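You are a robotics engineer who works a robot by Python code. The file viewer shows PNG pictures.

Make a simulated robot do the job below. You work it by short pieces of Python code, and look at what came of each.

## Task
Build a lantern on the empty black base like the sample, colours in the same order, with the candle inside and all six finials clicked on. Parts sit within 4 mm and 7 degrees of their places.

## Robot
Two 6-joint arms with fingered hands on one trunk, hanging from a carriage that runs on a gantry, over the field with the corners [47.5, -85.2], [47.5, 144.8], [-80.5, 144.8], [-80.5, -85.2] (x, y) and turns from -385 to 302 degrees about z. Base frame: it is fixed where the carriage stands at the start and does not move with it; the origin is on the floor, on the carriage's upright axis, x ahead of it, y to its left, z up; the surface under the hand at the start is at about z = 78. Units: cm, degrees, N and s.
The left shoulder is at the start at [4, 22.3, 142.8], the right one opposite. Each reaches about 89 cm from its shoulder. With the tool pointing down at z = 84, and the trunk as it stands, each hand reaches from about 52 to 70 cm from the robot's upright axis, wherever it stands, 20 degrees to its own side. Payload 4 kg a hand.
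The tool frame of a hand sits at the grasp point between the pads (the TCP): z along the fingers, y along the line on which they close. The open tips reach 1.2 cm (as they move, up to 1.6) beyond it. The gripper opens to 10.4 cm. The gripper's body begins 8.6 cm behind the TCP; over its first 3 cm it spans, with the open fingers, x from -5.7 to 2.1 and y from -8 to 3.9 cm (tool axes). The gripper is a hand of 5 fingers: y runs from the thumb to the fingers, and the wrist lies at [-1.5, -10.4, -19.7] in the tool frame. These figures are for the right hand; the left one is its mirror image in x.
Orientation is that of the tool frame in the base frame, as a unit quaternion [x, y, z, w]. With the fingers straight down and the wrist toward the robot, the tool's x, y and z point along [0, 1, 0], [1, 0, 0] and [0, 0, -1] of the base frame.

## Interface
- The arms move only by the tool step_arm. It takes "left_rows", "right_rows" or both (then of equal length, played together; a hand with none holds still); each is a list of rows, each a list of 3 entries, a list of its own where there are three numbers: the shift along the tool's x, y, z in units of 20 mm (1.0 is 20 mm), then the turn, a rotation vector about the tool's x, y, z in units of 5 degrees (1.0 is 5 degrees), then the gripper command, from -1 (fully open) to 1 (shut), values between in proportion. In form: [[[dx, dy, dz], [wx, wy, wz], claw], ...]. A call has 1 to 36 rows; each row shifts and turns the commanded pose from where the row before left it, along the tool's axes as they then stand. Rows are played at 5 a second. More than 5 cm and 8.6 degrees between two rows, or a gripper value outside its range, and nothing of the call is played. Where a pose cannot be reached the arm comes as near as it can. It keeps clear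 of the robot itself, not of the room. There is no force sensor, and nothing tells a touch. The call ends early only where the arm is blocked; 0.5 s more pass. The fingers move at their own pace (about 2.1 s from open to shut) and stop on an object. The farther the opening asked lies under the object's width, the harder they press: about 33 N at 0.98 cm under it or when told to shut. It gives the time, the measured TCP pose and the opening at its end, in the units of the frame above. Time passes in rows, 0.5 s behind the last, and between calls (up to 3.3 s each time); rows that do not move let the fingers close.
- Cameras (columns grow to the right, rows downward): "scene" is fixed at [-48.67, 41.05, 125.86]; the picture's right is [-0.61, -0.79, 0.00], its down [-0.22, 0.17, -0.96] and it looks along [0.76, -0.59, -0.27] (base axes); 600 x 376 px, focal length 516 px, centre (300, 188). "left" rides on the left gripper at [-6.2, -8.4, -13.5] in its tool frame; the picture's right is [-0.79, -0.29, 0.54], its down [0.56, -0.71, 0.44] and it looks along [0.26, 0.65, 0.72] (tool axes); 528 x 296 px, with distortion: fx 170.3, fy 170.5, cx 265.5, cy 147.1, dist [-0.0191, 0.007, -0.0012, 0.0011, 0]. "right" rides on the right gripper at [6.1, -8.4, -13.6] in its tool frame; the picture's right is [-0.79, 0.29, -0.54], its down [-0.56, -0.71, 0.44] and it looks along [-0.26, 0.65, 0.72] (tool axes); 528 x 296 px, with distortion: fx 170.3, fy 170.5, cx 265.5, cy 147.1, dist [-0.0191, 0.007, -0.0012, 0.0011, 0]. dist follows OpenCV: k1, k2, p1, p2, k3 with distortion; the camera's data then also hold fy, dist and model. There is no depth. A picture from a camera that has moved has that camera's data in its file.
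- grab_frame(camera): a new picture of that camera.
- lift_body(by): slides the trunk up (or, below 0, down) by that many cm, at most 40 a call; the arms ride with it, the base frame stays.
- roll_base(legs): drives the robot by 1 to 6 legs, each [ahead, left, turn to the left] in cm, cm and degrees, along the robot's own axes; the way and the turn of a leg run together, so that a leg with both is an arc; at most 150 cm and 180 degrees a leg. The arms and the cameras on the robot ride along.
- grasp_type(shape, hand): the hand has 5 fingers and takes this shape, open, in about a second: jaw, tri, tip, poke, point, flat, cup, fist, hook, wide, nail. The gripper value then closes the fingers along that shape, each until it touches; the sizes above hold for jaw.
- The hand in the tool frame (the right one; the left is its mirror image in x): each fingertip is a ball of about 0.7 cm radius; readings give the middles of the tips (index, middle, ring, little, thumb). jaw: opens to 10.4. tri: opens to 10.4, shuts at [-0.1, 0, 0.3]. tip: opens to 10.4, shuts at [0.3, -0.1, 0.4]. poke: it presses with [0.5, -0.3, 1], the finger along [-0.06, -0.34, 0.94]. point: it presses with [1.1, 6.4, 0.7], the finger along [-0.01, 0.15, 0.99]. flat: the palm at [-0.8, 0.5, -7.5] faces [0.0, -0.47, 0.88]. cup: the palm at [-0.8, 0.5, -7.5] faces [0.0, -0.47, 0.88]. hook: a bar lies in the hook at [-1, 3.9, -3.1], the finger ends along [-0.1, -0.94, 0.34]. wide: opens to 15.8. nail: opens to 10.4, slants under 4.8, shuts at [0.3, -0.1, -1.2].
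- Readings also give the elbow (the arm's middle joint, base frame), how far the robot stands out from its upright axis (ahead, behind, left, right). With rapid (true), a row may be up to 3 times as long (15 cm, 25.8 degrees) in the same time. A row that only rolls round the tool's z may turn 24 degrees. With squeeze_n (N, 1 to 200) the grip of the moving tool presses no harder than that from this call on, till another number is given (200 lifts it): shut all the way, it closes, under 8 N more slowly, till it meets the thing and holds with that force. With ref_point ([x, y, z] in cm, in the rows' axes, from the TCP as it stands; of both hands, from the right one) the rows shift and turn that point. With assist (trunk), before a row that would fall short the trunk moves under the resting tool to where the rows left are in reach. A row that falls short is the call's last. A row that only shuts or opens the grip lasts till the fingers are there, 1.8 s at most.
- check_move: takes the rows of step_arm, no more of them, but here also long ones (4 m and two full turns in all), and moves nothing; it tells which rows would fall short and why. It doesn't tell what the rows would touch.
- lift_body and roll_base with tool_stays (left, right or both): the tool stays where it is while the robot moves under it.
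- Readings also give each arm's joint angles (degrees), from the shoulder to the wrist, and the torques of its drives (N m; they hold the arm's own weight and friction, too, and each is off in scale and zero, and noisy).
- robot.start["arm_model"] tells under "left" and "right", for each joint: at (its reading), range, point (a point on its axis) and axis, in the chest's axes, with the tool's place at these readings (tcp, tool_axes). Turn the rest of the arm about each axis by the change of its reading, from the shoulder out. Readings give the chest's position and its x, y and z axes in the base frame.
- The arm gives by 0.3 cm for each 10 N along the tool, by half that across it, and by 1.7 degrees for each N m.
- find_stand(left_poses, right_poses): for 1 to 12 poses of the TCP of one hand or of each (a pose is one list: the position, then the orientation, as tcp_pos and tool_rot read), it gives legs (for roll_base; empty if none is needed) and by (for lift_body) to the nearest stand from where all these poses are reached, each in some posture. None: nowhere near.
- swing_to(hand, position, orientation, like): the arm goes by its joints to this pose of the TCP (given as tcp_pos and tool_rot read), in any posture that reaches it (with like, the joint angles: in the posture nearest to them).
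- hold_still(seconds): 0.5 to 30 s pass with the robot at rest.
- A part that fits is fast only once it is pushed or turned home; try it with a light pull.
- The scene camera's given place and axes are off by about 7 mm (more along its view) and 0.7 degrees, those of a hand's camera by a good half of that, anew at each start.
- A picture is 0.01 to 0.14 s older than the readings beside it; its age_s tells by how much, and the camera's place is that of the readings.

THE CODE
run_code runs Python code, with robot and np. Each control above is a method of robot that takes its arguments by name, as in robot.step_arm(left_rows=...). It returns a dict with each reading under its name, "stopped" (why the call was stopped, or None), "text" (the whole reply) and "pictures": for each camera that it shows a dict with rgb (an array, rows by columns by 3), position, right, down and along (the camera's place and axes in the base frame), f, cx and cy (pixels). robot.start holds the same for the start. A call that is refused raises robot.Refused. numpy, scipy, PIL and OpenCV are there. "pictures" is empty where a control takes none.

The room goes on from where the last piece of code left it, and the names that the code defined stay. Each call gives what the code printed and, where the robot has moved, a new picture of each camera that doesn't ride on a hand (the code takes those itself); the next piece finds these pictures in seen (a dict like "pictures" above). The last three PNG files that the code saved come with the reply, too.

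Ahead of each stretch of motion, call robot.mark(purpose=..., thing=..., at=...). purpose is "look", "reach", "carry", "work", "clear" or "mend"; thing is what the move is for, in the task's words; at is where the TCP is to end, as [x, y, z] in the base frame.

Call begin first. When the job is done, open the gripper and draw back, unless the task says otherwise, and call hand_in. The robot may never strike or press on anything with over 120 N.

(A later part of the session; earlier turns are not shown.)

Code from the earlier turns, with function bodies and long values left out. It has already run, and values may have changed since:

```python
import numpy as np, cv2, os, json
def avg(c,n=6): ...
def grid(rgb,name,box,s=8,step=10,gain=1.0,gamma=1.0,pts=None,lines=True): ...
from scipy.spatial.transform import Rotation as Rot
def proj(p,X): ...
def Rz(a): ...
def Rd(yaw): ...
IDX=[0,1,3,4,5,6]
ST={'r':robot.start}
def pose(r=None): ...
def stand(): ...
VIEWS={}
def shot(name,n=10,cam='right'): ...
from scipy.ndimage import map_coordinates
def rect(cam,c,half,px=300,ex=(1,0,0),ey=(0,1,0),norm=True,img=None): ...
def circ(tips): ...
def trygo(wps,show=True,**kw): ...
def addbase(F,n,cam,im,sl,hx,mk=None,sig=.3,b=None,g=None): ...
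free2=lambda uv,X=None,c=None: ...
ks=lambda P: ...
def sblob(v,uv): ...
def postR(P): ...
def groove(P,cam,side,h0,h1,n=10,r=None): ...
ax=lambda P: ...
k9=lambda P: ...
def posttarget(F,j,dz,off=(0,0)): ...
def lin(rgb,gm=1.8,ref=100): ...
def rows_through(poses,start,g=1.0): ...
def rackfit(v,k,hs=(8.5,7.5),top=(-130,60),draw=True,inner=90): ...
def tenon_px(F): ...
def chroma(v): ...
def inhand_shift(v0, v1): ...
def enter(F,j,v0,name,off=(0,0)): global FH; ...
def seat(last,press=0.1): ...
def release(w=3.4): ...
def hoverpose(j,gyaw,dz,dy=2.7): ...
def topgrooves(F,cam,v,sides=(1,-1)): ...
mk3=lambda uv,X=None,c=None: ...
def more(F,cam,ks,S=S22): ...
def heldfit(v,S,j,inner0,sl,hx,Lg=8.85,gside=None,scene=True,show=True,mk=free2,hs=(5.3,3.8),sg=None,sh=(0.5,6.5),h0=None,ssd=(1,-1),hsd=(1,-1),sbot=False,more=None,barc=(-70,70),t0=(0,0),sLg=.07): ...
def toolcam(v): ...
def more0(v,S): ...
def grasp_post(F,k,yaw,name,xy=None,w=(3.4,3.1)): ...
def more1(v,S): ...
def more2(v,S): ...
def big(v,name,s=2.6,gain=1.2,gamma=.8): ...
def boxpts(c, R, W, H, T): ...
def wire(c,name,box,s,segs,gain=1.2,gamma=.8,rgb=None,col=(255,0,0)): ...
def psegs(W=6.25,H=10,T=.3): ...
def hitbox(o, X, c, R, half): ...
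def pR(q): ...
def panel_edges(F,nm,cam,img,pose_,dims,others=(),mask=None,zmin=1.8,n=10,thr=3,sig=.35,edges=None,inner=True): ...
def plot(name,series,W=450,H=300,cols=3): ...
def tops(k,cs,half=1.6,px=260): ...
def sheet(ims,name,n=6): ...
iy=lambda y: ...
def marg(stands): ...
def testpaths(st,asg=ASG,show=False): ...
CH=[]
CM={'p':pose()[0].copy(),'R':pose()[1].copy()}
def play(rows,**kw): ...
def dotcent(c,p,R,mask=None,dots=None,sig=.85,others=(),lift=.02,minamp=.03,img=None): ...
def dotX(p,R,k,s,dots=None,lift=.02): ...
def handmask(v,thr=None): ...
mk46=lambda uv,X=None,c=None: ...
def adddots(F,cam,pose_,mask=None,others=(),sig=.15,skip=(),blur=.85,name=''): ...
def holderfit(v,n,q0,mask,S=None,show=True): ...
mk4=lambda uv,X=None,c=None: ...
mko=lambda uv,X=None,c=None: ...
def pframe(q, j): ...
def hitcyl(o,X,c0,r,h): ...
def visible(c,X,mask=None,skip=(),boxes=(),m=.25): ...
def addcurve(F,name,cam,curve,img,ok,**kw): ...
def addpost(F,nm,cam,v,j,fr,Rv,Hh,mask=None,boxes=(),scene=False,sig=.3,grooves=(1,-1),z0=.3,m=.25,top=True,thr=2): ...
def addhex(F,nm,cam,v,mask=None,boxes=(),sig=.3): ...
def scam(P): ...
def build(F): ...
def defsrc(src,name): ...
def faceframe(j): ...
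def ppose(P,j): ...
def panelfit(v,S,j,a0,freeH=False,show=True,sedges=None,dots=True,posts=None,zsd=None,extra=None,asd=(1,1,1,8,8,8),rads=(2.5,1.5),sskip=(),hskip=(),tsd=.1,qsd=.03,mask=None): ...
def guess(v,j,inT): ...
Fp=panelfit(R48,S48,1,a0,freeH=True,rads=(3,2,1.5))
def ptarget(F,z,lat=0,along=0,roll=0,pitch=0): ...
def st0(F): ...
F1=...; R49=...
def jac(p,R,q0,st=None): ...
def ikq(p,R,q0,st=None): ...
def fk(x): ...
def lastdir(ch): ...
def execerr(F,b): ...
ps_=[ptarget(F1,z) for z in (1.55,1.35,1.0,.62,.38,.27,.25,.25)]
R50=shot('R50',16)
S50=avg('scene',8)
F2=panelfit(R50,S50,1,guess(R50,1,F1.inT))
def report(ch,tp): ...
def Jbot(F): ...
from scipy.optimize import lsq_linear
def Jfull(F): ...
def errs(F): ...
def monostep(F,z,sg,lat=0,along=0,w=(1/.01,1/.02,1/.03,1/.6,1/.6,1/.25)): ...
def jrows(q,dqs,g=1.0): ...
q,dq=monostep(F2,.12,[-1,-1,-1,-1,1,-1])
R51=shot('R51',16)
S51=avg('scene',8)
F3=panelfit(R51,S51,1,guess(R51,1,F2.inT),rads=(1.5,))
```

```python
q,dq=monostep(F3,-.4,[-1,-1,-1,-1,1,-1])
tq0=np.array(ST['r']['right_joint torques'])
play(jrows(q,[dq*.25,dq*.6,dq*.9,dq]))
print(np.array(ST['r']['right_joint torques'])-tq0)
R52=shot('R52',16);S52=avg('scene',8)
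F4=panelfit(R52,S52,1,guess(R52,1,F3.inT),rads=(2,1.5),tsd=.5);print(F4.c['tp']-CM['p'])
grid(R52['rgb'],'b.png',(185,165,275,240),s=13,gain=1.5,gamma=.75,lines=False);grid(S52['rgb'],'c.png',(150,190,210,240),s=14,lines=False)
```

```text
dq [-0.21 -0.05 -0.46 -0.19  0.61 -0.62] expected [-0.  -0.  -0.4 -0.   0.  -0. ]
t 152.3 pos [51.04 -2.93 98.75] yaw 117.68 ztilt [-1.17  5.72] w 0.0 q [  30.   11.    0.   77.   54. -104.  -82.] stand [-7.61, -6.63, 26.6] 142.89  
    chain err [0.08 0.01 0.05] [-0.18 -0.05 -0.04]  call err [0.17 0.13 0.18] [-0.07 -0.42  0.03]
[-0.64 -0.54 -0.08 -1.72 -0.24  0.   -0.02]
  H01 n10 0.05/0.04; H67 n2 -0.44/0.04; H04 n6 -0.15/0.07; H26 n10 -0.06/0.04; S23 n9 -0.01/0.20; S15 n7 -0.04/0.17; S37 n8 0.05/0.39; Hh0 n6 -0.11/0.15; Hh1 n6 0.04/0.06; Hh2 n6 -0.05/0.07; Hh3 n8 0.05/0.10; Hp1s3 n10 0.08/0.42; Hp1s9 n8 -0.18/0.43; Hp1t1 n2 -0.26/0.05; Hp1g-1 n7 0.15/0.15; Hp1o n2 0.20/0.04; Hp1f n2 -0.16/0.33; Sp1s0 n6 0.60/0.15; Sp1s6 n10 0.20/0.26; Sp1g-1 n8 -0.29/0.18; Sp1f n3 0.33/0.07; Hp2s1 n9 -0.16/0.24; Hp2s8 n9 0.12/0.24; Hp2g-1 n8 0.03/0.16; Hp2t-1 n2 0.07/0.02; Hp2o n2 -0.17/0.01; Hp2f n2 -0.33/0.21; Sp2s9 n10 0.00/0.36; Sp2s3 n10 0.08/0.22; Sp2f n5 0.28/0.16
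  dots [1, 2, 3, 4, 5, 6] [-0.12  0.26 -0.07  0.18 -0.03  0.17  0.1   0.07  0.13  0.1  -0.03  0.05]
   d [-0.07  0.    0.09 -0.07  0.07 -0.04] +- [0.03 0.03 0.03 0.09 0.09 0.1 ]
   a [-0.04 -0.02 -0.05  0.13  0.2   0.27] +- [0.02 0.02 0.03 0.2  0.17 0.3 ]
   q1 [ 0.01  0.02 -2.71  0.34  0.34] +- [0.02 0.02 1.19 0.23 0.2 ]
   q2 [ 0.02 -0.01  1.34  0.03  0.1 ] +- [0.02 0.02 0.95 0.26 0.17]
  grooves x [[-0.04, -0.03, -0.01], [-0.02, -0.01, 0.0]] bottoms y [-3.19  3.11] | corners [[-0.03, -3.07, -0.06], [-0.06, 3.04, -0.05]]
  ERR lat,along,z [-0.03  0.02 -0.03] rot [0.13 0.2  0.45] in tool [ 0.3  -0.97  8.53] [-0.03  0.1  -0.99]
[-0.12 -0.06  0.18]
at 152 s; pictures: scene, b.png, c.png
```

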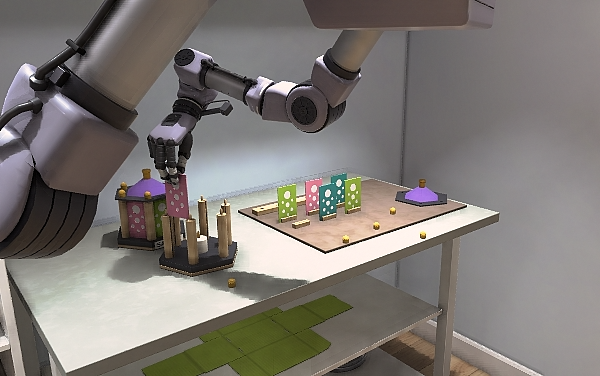

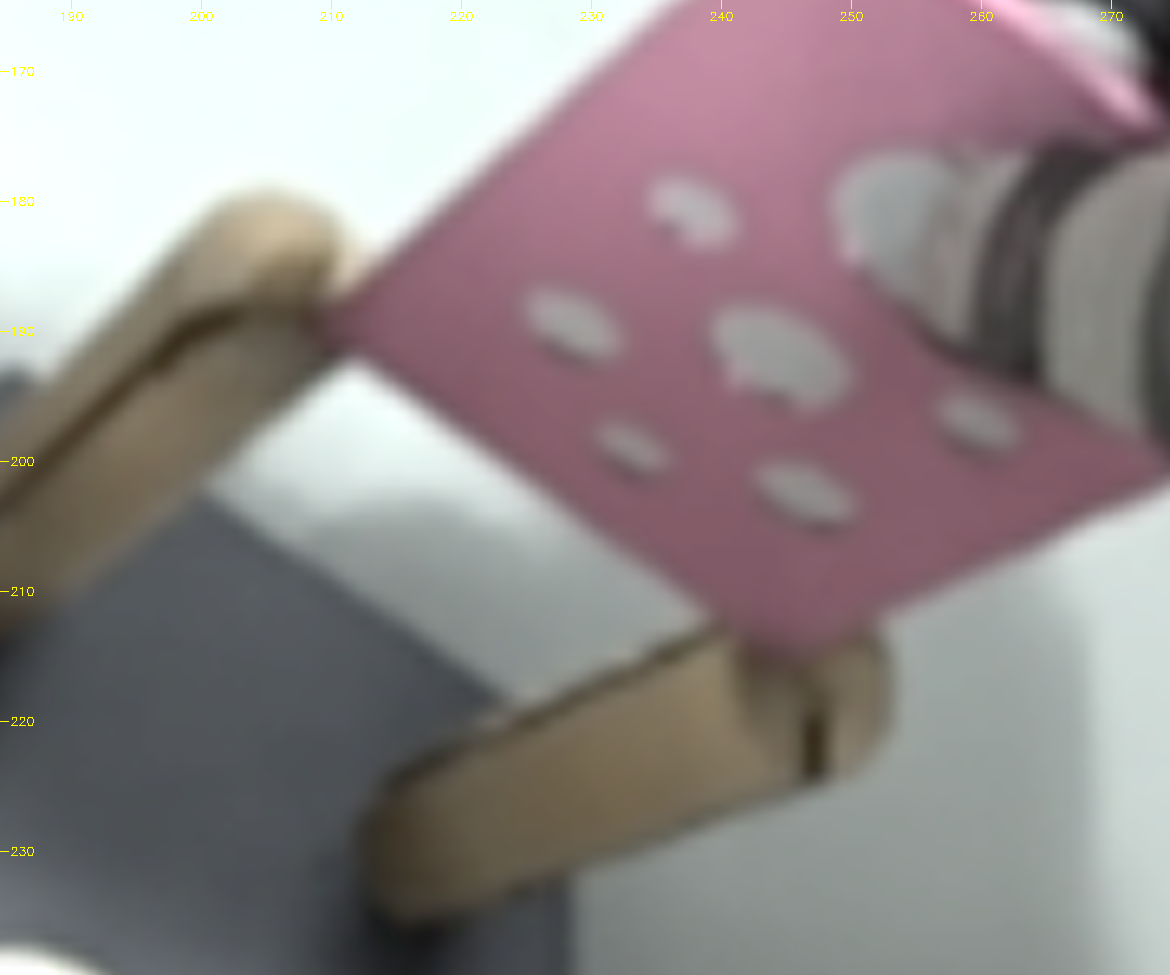

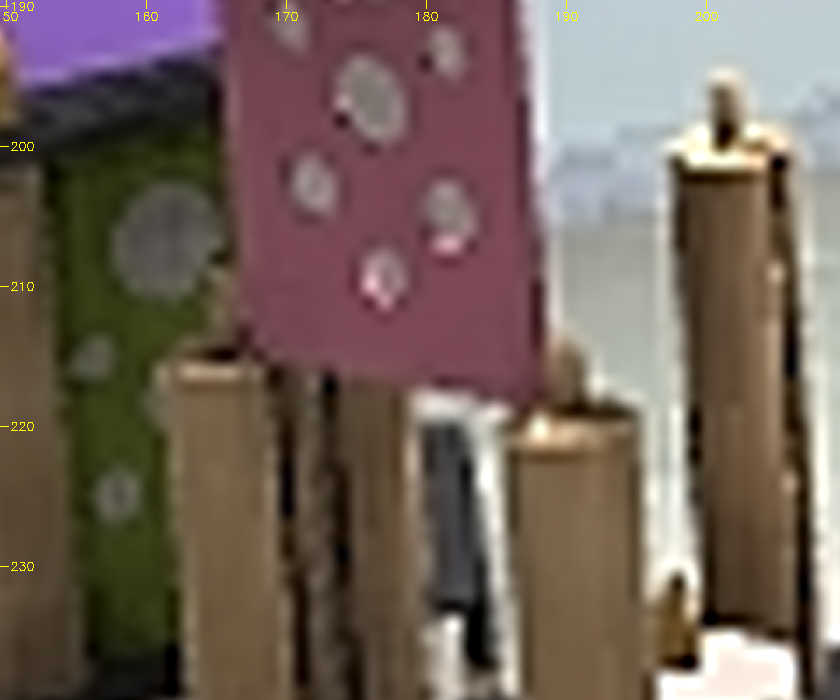

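```python
def gprof(Fv,v,s_,r0=.5,r1=.95,z=None,xs=np.linspace(-.8,.8,81)):
    o,Rf=faceframe(Fv.j);pr=0;L=lin(v['rgb'],1.8)
    for r in np.linspace(r0,r1,7):
        X=o+np.c_[xs,0*xs+s_*(3.49-r),0*xs+(z or 0)]@Rf.T;uv=proj(Fv.c,X)
        pr=pr+np.array([map_coordinates(L[...,i],[uv[:,1],uv[:,0]],order=3) for i in range(3)])/7
    return xs,pr
ser=[];ims=[]
for s_ in (-1,1):
    for nm,Fv,v in (('49',F1,R49),('50',F2,R50),('51',F3,R51),('52',F4,R52)):
        ser.append(('R%s end%d'%(nm,s_),*gprof(Fv,v,s_)))
        o,Rf=faceframe(1);im=rect(Fv.c,o+Rf[:,1]*s_*3.0,1.6,320,ex=Rf[:,1],ey=Rf[:,0],img=v['rgb'].astype(float)**.8)
        for x in (-.17,.17): cv2.line(im,(0,int(160-x*100)),(320,int(160-x*100)),(0,255,255),1)
        ims.append(im)
plot('a.png',ser,W=360,H=280,cols=4);sheet(ims,'b.png',4)
```

```text
at 152 s; pictures: a.png, b.png
```

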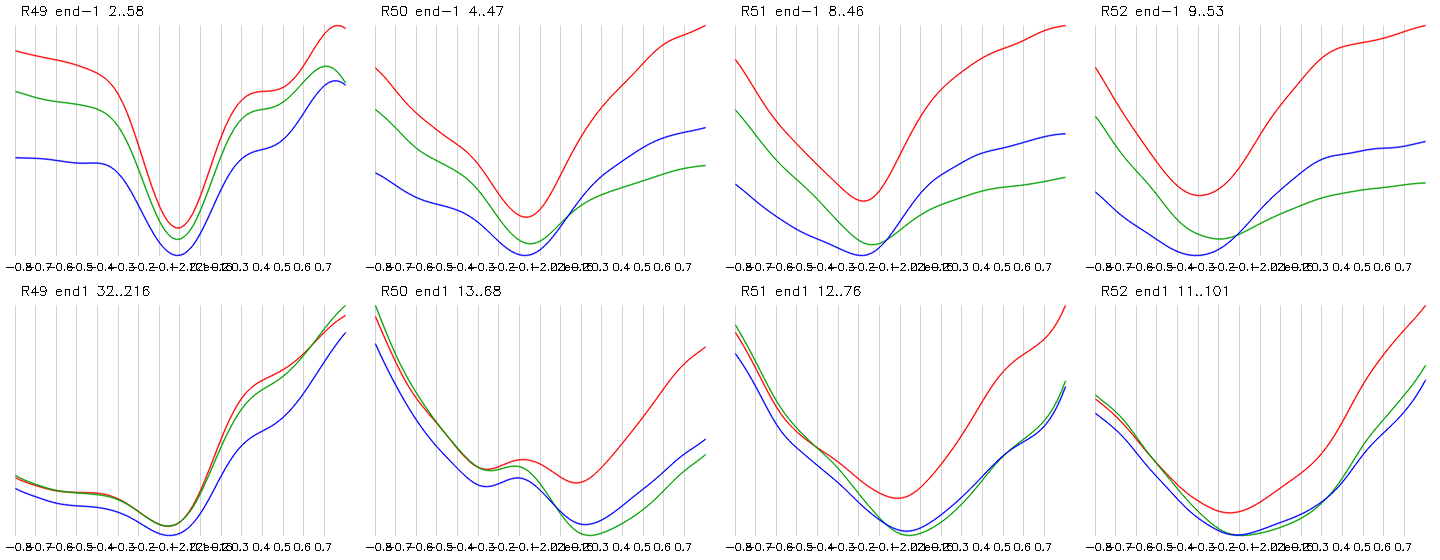

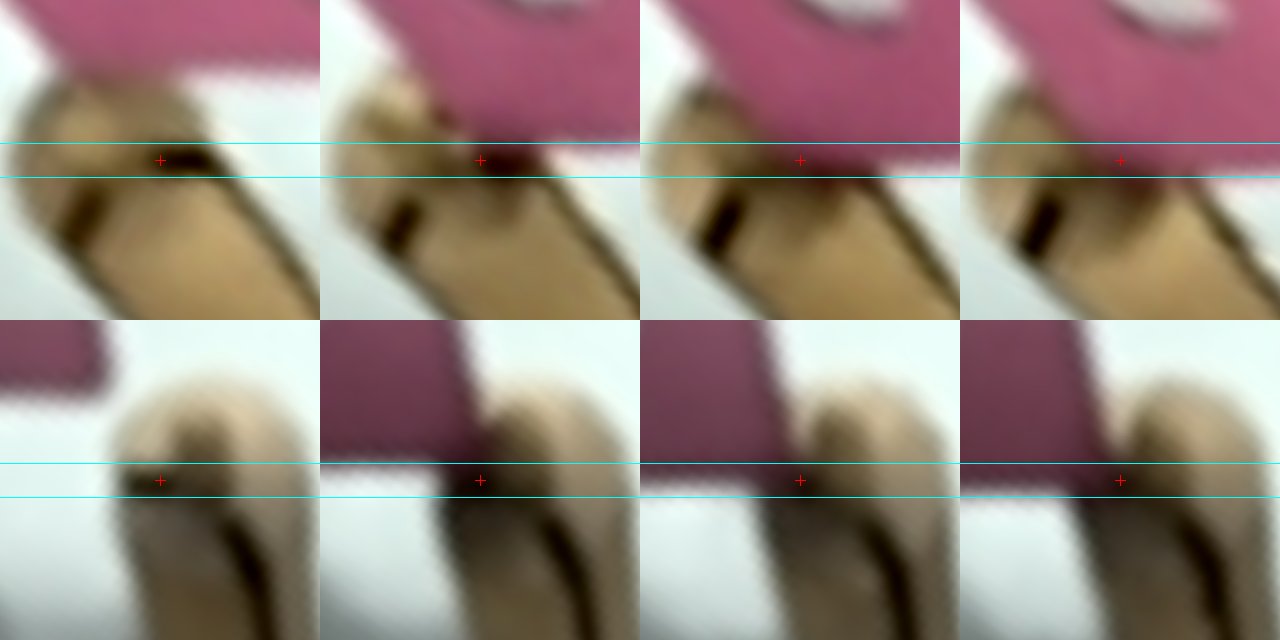

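```python
robot.mark(purpose='mend',thing='pink panel',at=[50.85,-3.0,89.0])
# the commanded pose is 0.44 cm below the pose of fit F3; plan from that commanded pose
q3,dq3=q,dq
Fc=F3;q_,J=Jfull(Fc);e=errs(Fc)
def dqfor(z,lat=0,along=0): return np.linalg.solve(J,np.r_[lat,along,z,0,0,0]-e)
seq=[dqfor(0.0,0),dqfor(.4,.03),dqfor(.62,.06),dqfor(.5,.06),dqfor(.35,.06),dqfor(.28,.06),dqfor(.28,.06)]
play(rows_through([fk(q_+d) for d in seq],fk(q_+dq3)))
R53=shot('R53',16);S53=avg('scene',8)
F5=panelfit(R53,S53,1,guess(R53,1,F4.inT),rads=(2,1.5));print(F5.c['tp']-CM['p'],ST['r']['right_joint torques'])
def ends(Fv,v,name='b.png'):
    o,Rf=faceframe(Fv.j);ims=[]
    for s_ in (-1,1):
        im=rect(Fv.c,o+Rf[:,1]*s_*2.6,2.0,560,ex=Rf[:,1],ey=Rf[:,0],img=v['rgb'].astype(float)**.8)
        for x in (-.18,.18): cv2.line(im,(0,int(280-x*140)),(560,int(280-x*140)),(0,255,255),1)
        ims.append(im)
    sheet(ims,name,2)
ends(F5,R53)
```

```text
t 153.9 pos [50.87 -2.94 99.37] yaw 117.68 ztilt [-1.4   5.67] w 0.0 q [  30.   11.    0.   77.   55. -104.  -81.] stand [-7.61, -6.63, 26.6] 142.89  
    chain err [-0.06 -0.06 -0.01] [-0.24  0.17 -0.03]  call err [-0.14 -0.07 -0.06] [-0.06  0.22  0.01]
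  H01 n12 0.04/0.05; H67 n2 -0.47/0.08; H04 n7 -0.13/0.09; H26 n11 -0.06/0.05; S23 n12 0.03/0.23; S15 n8 -0.01/0.21; S37 n7 -0.04/0.14; Hh0 n6 -0.15/0.03; Hh1 n6 -0.04/0.07; Hh2 n6 -0.04/0.10; Hh3 n8 -0.03/0.10; Hp1s3 n10 0.14/0.45; Hp1s9 n9 -0.36/0.12; Hp1t1 n2 -0.20/0.01; Hp1g-1 n7 0.17/0.08; Hp1o n2 0.16/0.02; Hp1f n2 0.06/0.43; Sp1s0 n7 0.46/0.32; Sp1s6 n10 0.11/0.23; Sp1g-1 n8 -0.36/0.18; Sp1f n3 0.31/0.08; Hp2s1 n9 -0.10/0.40; Hp2s8 n9 0.17/0.20; Hp2g-1 n8 0.00/0.27; Hp2t-1 n2 0.11/0.00; Hp2o n2 -0.02/0.07; Hp2f n2 -0.25/0.26; Sp2s9 n10 0.08/0.34; Sp2s3 n10 0.10/0.21; Sp2f n4 0.28/0.14
  dots [1, 2, 3, 4, 5, 6] [-0.15  0.25 -0.03  0.15 -0.07  0.13  0.07  0.08  0.18  0.13 -0.01  0.06]
   d [-0.04  0.05 -0.04 -0.05  0.01 -0.03] +- [0.03 0.03 0.03 0.09 0.08 0.1 ]
   a [ 0.05  0.04  0.32 -0.19  0.1  -0.04] +- [0.02 0.02 0.02 0.18 0.17 0.27]
   q1 [ 0.04  0.01 -2.64  0.03  0.05] +- [0.02 0.02 1.17 0.09 0.09]
   q2 [0.01 0.   1.52 0.01 0.  ] +- [0.02 0.02 0.97 0.1  0.09]
  grooves x [[0.0, 0.02, 0.03], [0.0, 0.01, 0.02]] bottoms y [-3.19  3.13] | corners [[0.05, -3.01, 0.33], [0.06, 3.1, 0.31]]
  ERR lat,along,z [0.04 0.07 0.34] rot [-0.19  0.11 -0.08] in tool [ 0.22 -0.96  8.58] [-0.02  0.1  -0.99]
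[-0.23 -0.08 -0.08] [13.36, 3.69, 0.66, 8.27, 0.08, 0.35, 0.02]
at 154 s; pictures: scene, b.png
```

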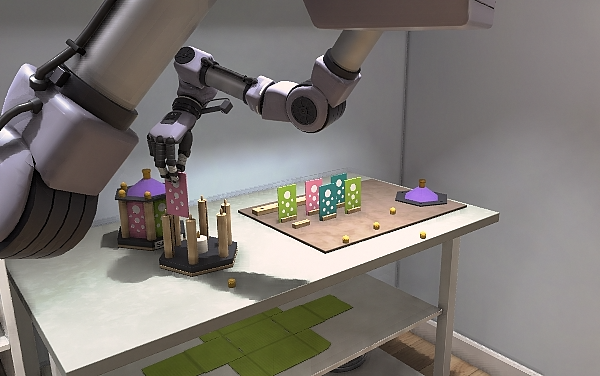

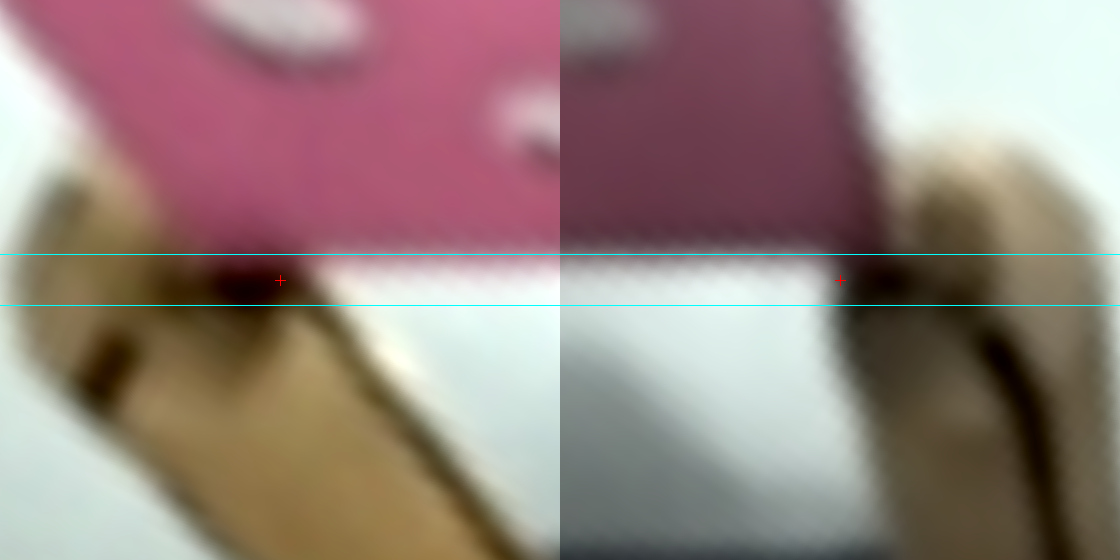

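```python
q,dq=monostep(F5,.14,[-1,-1,-1,-1,1,-1],lat=.055)
play(jrows(q,[dq*.5,dq,dq]))
R54=shot('R54',16);S54=avg('scene',8)
F6=panelfit(R54,S54,1,guess(R54,1,F5.inT),rads=(1.5,),show=False);print(F6.c['tp']-CM['p'],ST['r']['right_joint torques'])
ends(F6,R54)
```

```text
dq [-0.   -0.   -0.4  -0.    0.33 -0.46] expected [ 0.06  0.    0.14 -0.34 -0.01 -0.03]
t 154.8 pos [50.96 -2.92 99.15] yaw 117.68 ztilt [-1.42  5.78] w 0.0 q [  31.   11.    0.   77.   54. -104.  -81.] stand [-7.61, -6.63, 26.6] 142.89  
    chain err [-0.02 -0.06 -0.03] [-0.29  0.3  -0.09]  call err [ 0.04 -0.   -0.02] [-0.05  0.13 -0.06]
  grooves x [[0.0, 0.02, 0.04], [0.01, 0.01, 0.02]] bottoms y [-3.17  3.13] | corners [[0.03, -3.18, 0.19], [0.03, 2.93, 0.16]]
  ERR lat,along,z [ 0.02 -0.1   0.2 ] rot [-0.29 -0.04 -0.1 ] in tool [ 0.22 -0.96  8.57] [-0.02  0.1  -0.99]
[-0.12 -0.07 -0.04] [14.02, 4.75, 0.85, 8.22, 0.14, 0.27, 0.06]
at 155 s; pictures: scene, b.png
```

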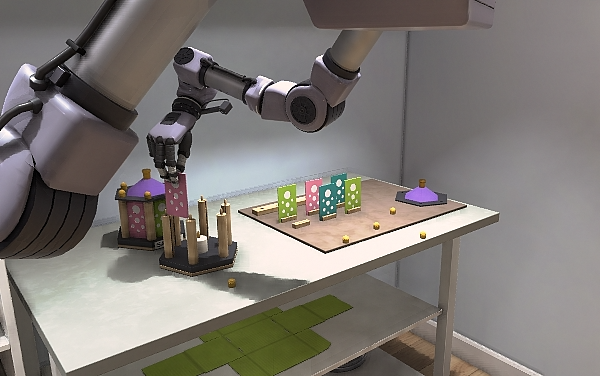

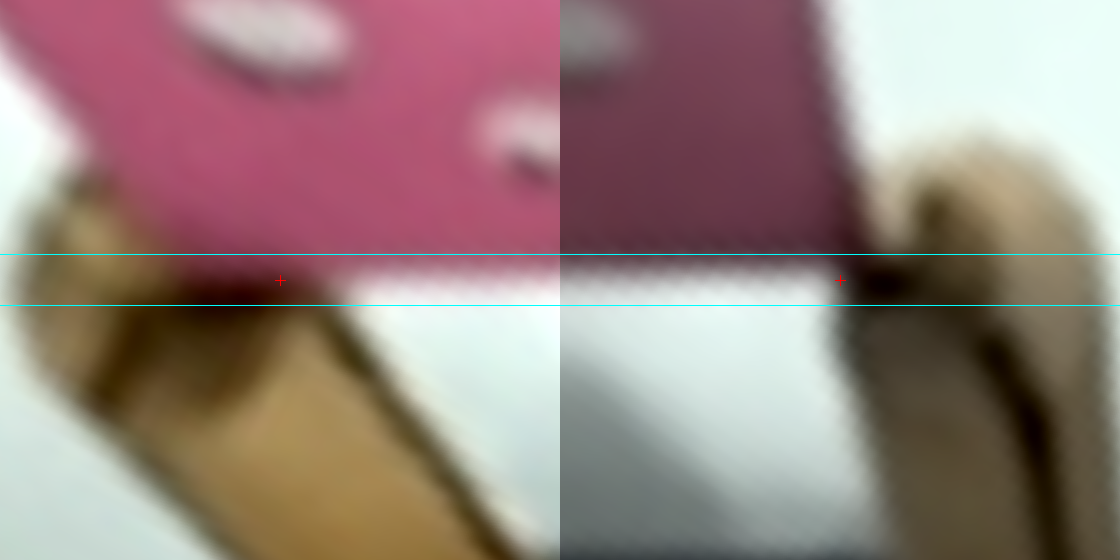

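```python
def penter(F,lat,along=0,zs=None):
    e=errs(F);zs=zs or (max(e[2]-.02,.16),.12,0,-.15,-.3)
    ps_=[ptarget(F,z,lat,along) for z in zs];tq0=np.array(ST['r']['right_joint torques'])
    play(rows_through(ps_,st0(F)));print('  dtorque',np.array(ST['r']['right_joint torques'])-tq0);return ps_[-1]
last=penter(F6,.06,-.01)
R55=shot('R55',16);S55=avg('scene',8)
F7=panelfit(R55,S55,1,guess(R55,1,F6.inT),rads=(2,1.5),tsd=.5,show=False);print(F7.c['tp']-CM['p'],F7.v['q1'],F7.v['q2'])
ends(F7,R55);grid(S55['rgb'],'c.png',(150,190,210,240),s=14,lines=False)
```

```text
t 156.0 pos [51.02 -2.83 98.79] yaw 117.82 ztilt [-1.32  5.81] w 0.0 q [  31.   11.    0.   76.   54. -104.  -82.] stand [-7.61, -6.63, 26.6] 142.9  
    chain err [0.1 0.  0.1] [-0.1  -0.07 -0.06]  call err [0.12 0.06 0.13] [ 0.18 -0.37  0.03]
  dtorque [-2.44 -0.14 -0.23 -1.61 -0.34 -0.03 -0.11]
  grooves x [[-0.02, -0.0, 0.01], [-0.0, 0.01, 0.02]] bottoms y [-3.22  3.12] | corners [[0.11, -3.13, -0.06], [0.14, 2.98, -0.06]]
  ERR lat,along,z [ 0.13 -0.03 -0.04] rot [ 0.05 -0.54 -0.12] in tool [ 0.28 -0.89  8.51] [-0.03  0.09 -1.  ]
[-0.06 -0.08  0.16] [ 0.03  0.02 -2.69  0.17  0.33] [ 0.   -0.    1.52  0.    0.15]
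at 156 s; pictures: scene, b.png, c.png
```

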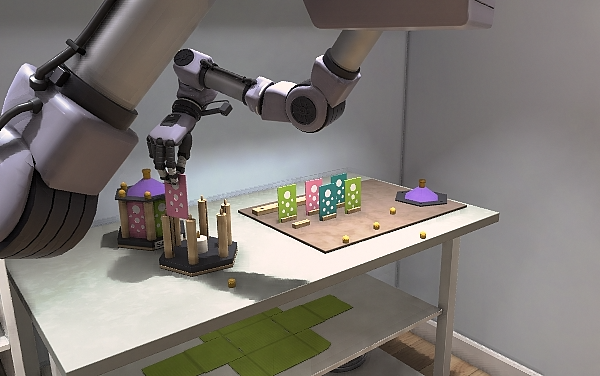

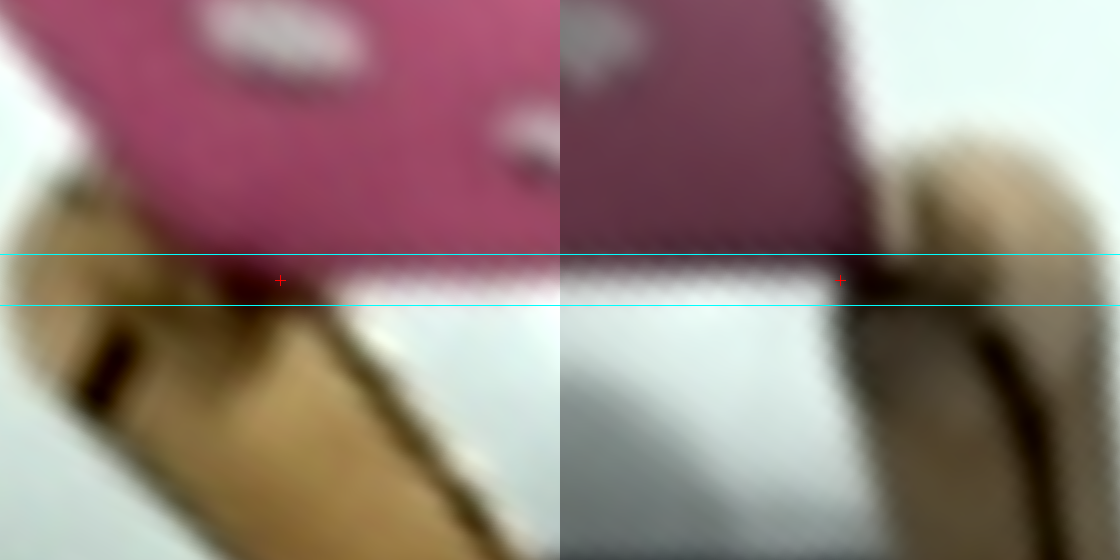

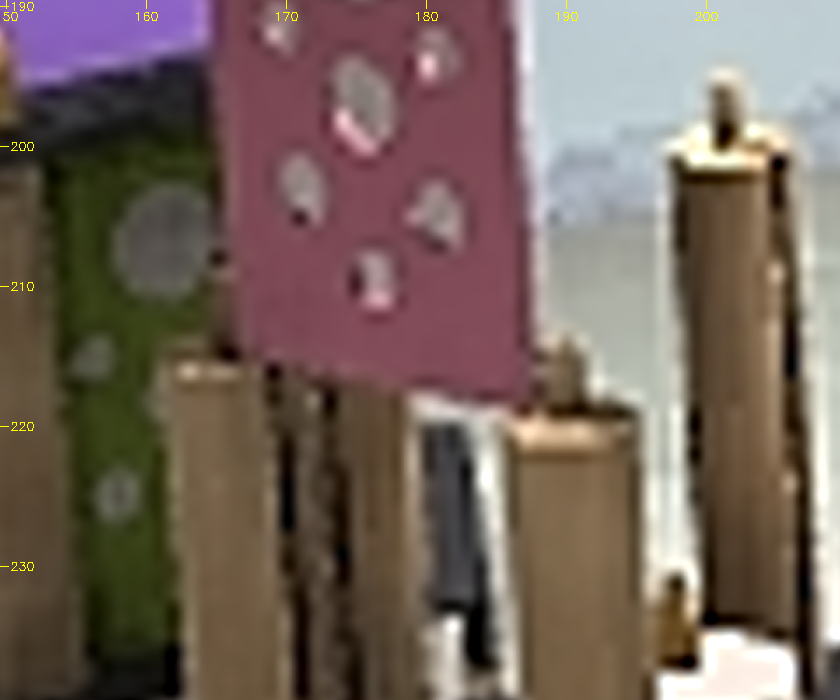

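```python
ps_=[ptarget(F6,z,l,-.01) for z,l in ((0,.04),(.14,.015),(.12,.015),(.1,.015),(.1,.015))]
play(rows_through(ps_,last))
def meas(n,Fprev,**kw):
    v=shot('R%d'%n,16);S=avg('scene',8);SV[n]=S
    F=panelfit(v,S,Fprev.j,guess(v,Fprev.j,Fprev.inT),**{**dict(rads=(2,1.5),show=False),**kw});FS[n]=F
    o,Rf=faceframe(F.j);b=CM['p']+CM['R']@F.inT[0];e=errs(F)
    F.chain=e[:3]-(Rf.T@(b-o)-F.mid);print('  bottom - chain',F.chain,'torques',ST['r']['right_joint torques']);ends(F,v);return F
SV={};FS={}
F8=meas(56,F6)
for Fv,ch in ((Fp,CH[4]),(F1,CH[5]),(F2,CH[6]),(F3,CH[7]),(F4,CH[8]),(F5,CH[9]),(F6,CH[10]),(F7,CH[11])):
    o,Rf=faceframe(1);print(errs(Fv)[:3]-(Rf.T@(ch['Cp']+ch['CR']@np.array([.22,-.96,8.58])-o)-Fv.mid),ch['r']['right_joint torques'])
```

```text
t 157.2 pos [51.   -2.96 98.92] yaw 117.68 ztilt [-1.31  5.8 ] w 0.0 q [  31.   11.    0.   77.   54. -104.  -81.] stand [-7.61, -6.63, 26.6] 142.89  
    chain err [ 0.07 -0.08 -0.17] [-0.11 -0.06 -0.19]  call err [-0.03 -0.09 -0.27] [-0.01  0.01 -0.14]
  grooves x [[-0.01, 0.0, 0.02], [0.01, 0.02, 0.03]] bottoms y [-3.19  3.14] | corners [[0.01, -3.13, -0.03], [0.05, 2.98, -0.09]]
  ERR lat,along,z [ 0.02 -0.05 -0.04] rot [-0.53  0.02 -0.21] in tool [ 0.17 -0.94  8.61] [-0.02  0.1  -0.99]
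  bottom - chain [-0.08  0.2  -0.13] torques [13.77, 3.6, 0.57, 8.22, 0.11, 0.34, 0.02]
[-0.1   0.28 -0.14] [14.08, 3.99, 0.65, 8.13, 0.05, 0.48, -0.01]
[-0.06  0.06 -0.08] [14.25, 4.94, 0.64, 8.38, 0.19, 0.32, 0.1]
[ 0.    0.21 -0.06] [14.16, 3.5, 0.66, 8.32, 0.09, 0.24, 0.08]
[-0.01  0.23 -0.14] [13.28, 4.85, 0.85, 8.8, 0.18, 0.14, 0.04]
[-0.05  0.23  0.23] [12.64, 4.31, 0.77, 7.08, -0.06, 0.14, 0.02]
[-0.02  0.29 -0.08] [13.36, 3.69, 0.66, 8.27, 0.08, 0.35, 0.02]
[-0.06  0.2  -0.03] [14.02, 4.75, 0.85, 8.22, 0.14, 0.27, 0.06]
[-0.01  0.15  0.24] [11.58, 4.61, 0.62, 6.61, -0.2, 0.24, -0.05]
at 157 s; pictures: scene, b.png
```

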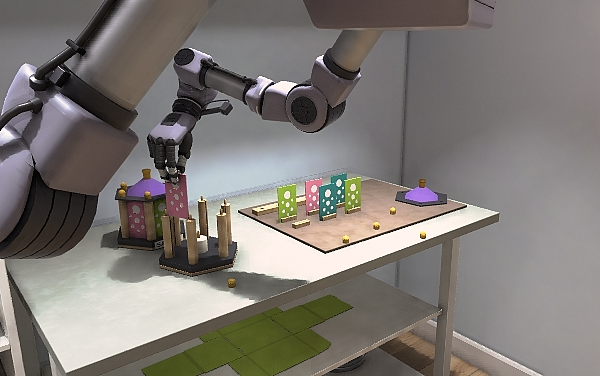

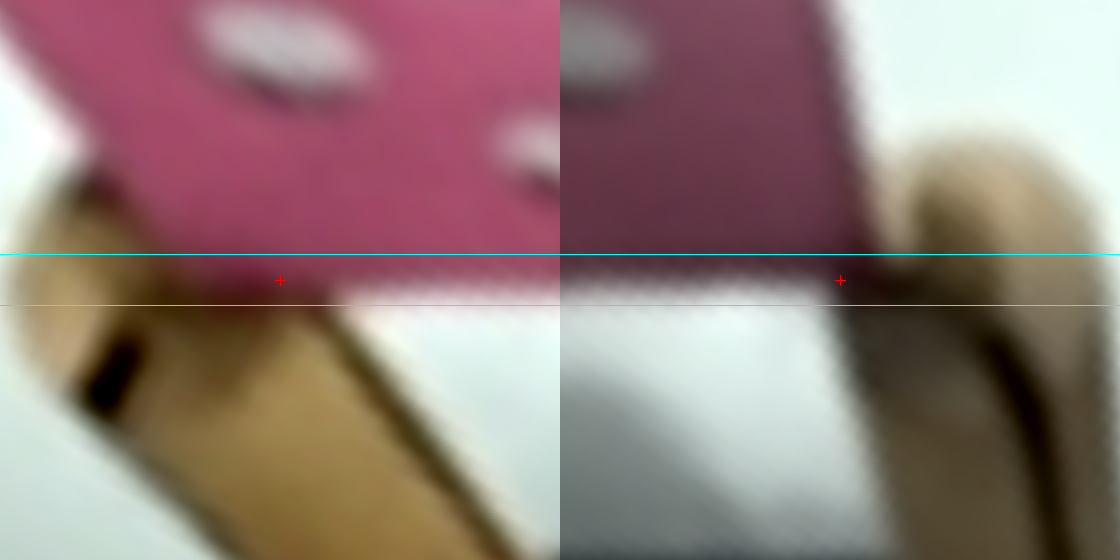

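```python
e=errs(F8);q_,J=Jfull(F8)
dq=np.array([0,0,-.62,0,.5,-.6]);print(J@dq)
tq0=np.array(ST['r']['right_joint torques'])
robot.mark(purpose='work',thing='pink panel',at=[50.85,-3.0,89.0])
play(jrows(q_,[dq*.3,dq*.7,dq]));print(np.array(ST['r']['right_joint torques'])-tq0)
F9=meas(57,F8,tsd=.5);print(F9.v['q1'],F9.v['q2'])
```

```text
[ 0.02 -0.09 -0.31 -0.15 -0.16  0.01]
t 158.0 pos [50.99 -3.01 98.76] yaw 117.57 ztilt [-1.39  5.67] w 0.0 q [  31.   11.    0.   76.   54. -104.  -82.] stand [-7.61, -6.63, 26.6] 142.89  
    chain err [-0.   -0.15 -0.01] [-0.45  0.11 -0.3 ]  call err [-0.07 -0.07  0.15] [-0.34  0.17 -0.11]
[-0.12 -0.13  0.02  0.33  0.   -0.07 -0.01]
  grooves x [[-0.04, -0.03, -0.01], [0.01, 0.02, 0.02]] bottoms y [-3.21  3.12] | corners [[0.03, -3.23, -0.26], [0.09, 2.88, -0.32]]
  ERR lat,along,z [ 0.07 -0.13 -0.27] rot [-0.61 -0.02 -0.18] in tool [ 0.16 -0.94  8.62] [-0.01  0.1  -0.99]
  bottom - chain [-0.08  0.2  -0.04] torques [13.65, 3.47, 0.59, 8.55, 0.11, 0.27, 0.01]
[ 0.03  0.02 -2.63  0.24  0.33] [ 0.01  0.    1.39 -0.03  0.06]
at 158 s; pictures: scene, b.png
```

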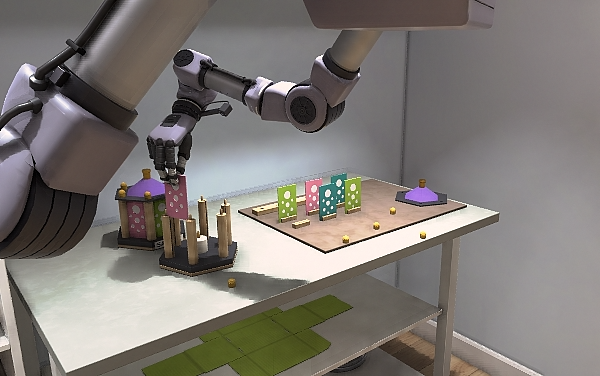

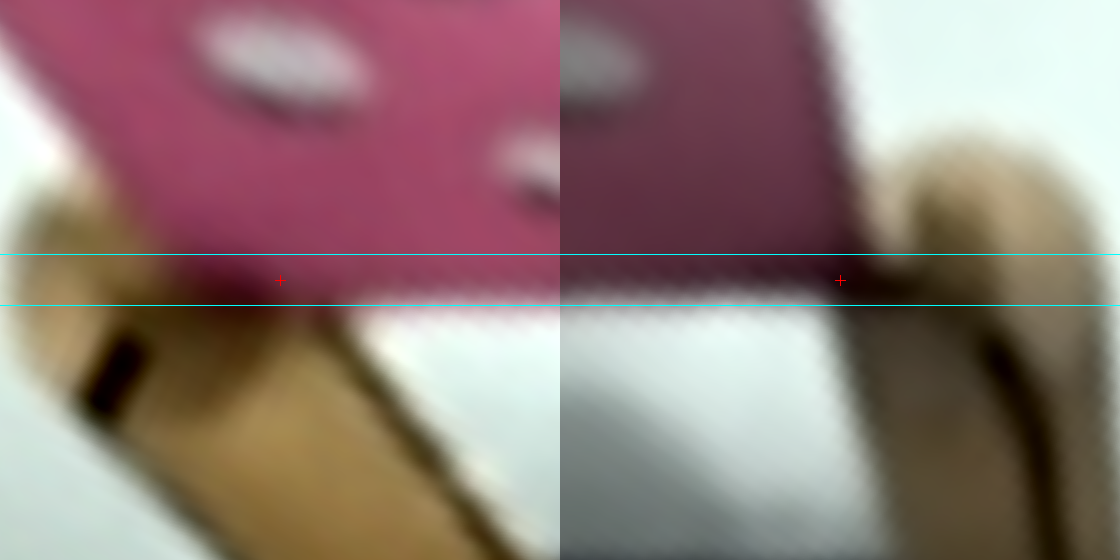

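```python
def slide(F,lat=.03,zend=-10.12):
    z0=errs(F)[2];zs=[z0-.25,z0-.8,-2.2,-3.8,-5.5,-7.1,-8.4,-9.3,-9.8,zend+.07,zend]
    ps_=[ptarget(F,z,lat,0) for z in zs];tq0=np.array(ST['r']['right_joint torques'])
    play(rows_through(ps_,st0(F)));print('  torques',ST['r']['right_joint torques'],'tips',np.array(ST['r']['right_fingertips'])[[0,1,4]].tolist());return ps_[-1]
last=slide(F9)
R58=shot('R58',12);S58=avg('scene',6)
grid(R58['rgb'],'a.png',(170,120,330,250),s=8,gain=1.4,gamma=.7,lines=False);grid(S58['rgb'],'c.png',(140,180,250,280),s=9,gain=1.1,gamma=0.8,lines=False)
def dotshift(v0,v1,F):
    tc=toolcam(v0);p,R=F.inT;a={k:uv for k,uv,_,_ in dotcent(tc,p,R,mk4)};b={k:uv for k,uv,_,_ in dotcent(toolcam(v1),p,R,mk4)}
    return {k:(b[k]-a[k]).round(2).tolist() for k in a if k in b}
print(dotshift(VIEWS['R57'],R58,F9))
```

```text
t 160.4 pos [51.06 -2.9  88.88] yaw 118.16 ztilt [-2.14  5.71] w 0.0 q [ 35.   9.   0.  51.  50. -91. -98.] stand [-7.61, -6.63, 26.6] 142.89  
    chain err [ 0.06 -0.07 -0.05] [-0.13  0.24  0.13]  call err [ 0.09  0.16 -0.03] [0.32 0.14 0.43]
  torques [14.17, 2.85, 0.59, 7.88, -0.1, 0.25, -0.01] tips [[0.57, 0.58, 0.35], [-0.98, 0.36, 0.34], [-0.03, -0.7, 0.21]]
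{1: [0.13, -0.02], 2: [0.18, 0.05], 3: [0.03, -0.09], 4: [0.04, 0.17], 5: [-0.03, 0.02], 6: [-0.06, 0.34]}
at 160 s; pictures: scene, a.png, c.png
```

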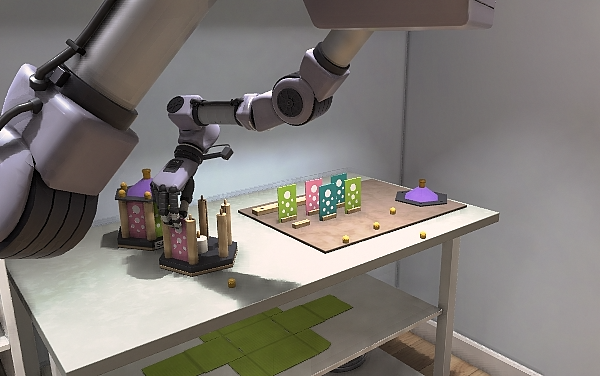

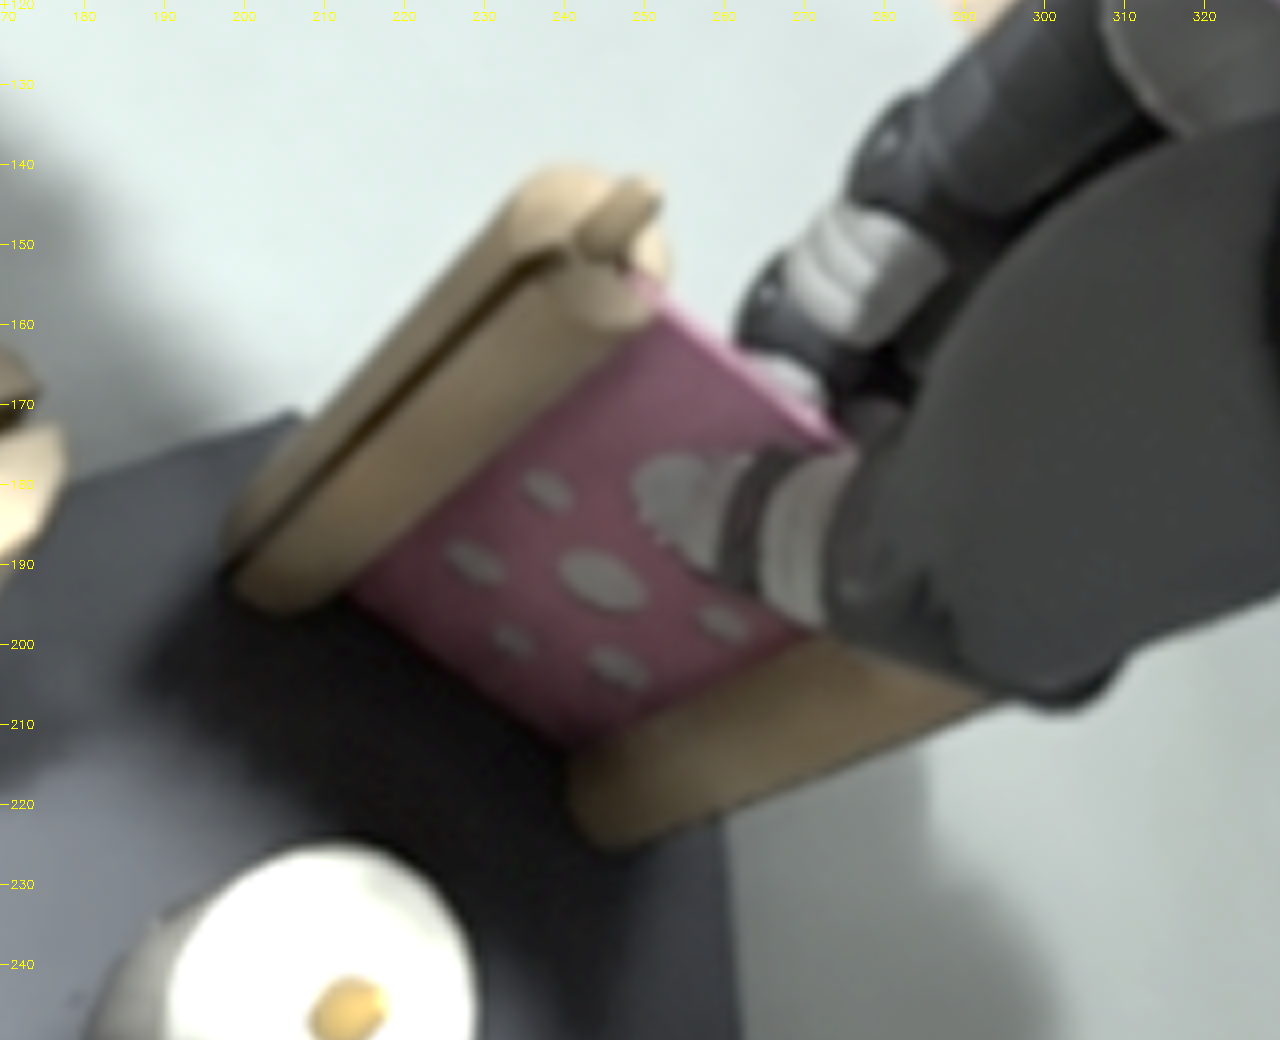

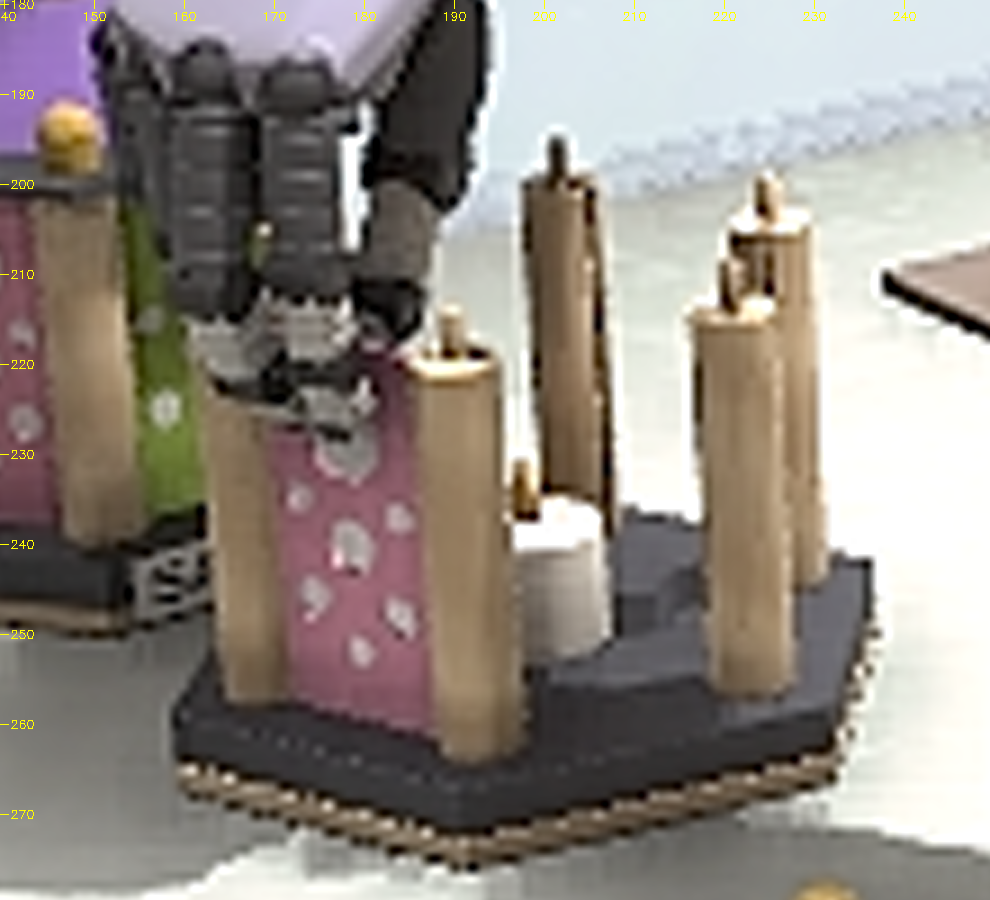

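```python
p,R=pose();INT=F6.inT
robot.mark(purpose='clear',thing='pink panel',at=[float(p[0]),float(p[1]),94.0])
release(2.2)
robot.mark(purpose='reach',thing='green panel',at=[59.9,-39.1,87.75])
r=trygo([(p+[0,0,4.6],R,None,2.2),((53,-11,96),Rd(85),None),((58.5,-32,94),Rd(15),None),((59.9,-39.15,91.0),Rd(0),None)],blend=2.0)
R59=shot('R59',12);S59=avg('scene',8)
o,Rf=faceframe(1);PLACED=[(o-[0,0,5.15],Rf,np.array([.3,3.1,5.1]))]
grid(R59['rgb'],'a.png',(190,130,390,270),s=6.5,gain=1.3,gamma=.75,lines=False);grid(S59['rgb'],'c.png',(100,160,380,290),s=5,gain=1.1,gamma=0.8,lines=False)
Fh=holderfit(R59,'g1',(59.59,-39.15,2.1,0),mko)
```

```text
t 162.0 pos [51.02 -2.83 88.95] yaw 118.16 ztilt [-2.14  5.71] w 2.35 q [ 35.   9.   0.  51.  50. -91. -98.] stand [-7.61, -6.63, 26.6] 142.89  
    chain err [0.02 0.   0.02] [-0.13  0.24  0.13]  call err [-0.04  0.07  0.07] [0. 0. 0.]
 min margin 18 at row 3, max joint step 8
t 166.8 pos [ 59.83 -39.22  91.02] yaw 0.00 ztilt [ 0.08 -0.08] w 2.36 q [ -1.  40.   0.  79.  24. -46.  27.] stand [-7.61, -6.63, 26.6] 142.89  
    chain err [ 0.05 -0.04  0.09] [-0.21  0.16  0.13]  call err [-0.07 -0.07  0.02] [-0.08 -0.08 -0.  ]
   rows 22 err [-0.07 -0.07  0.02] [-0.08 -0.08  0.  ]
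  q [ 59.735 -39.303   2.681  -0.238] +- [0.03 0.01 0.31 0.36]
  z [78.709] +- [0.03]
  e04 n2 -0.45/0.08; e26 n10 -0.07/0.17
  dots 5 grip point [ 60.14 -39.3   87.4 ] - tcp [ 0.28 -0.08 -3.63]
at 167 s; pictures: scene, a.png, c.png
```

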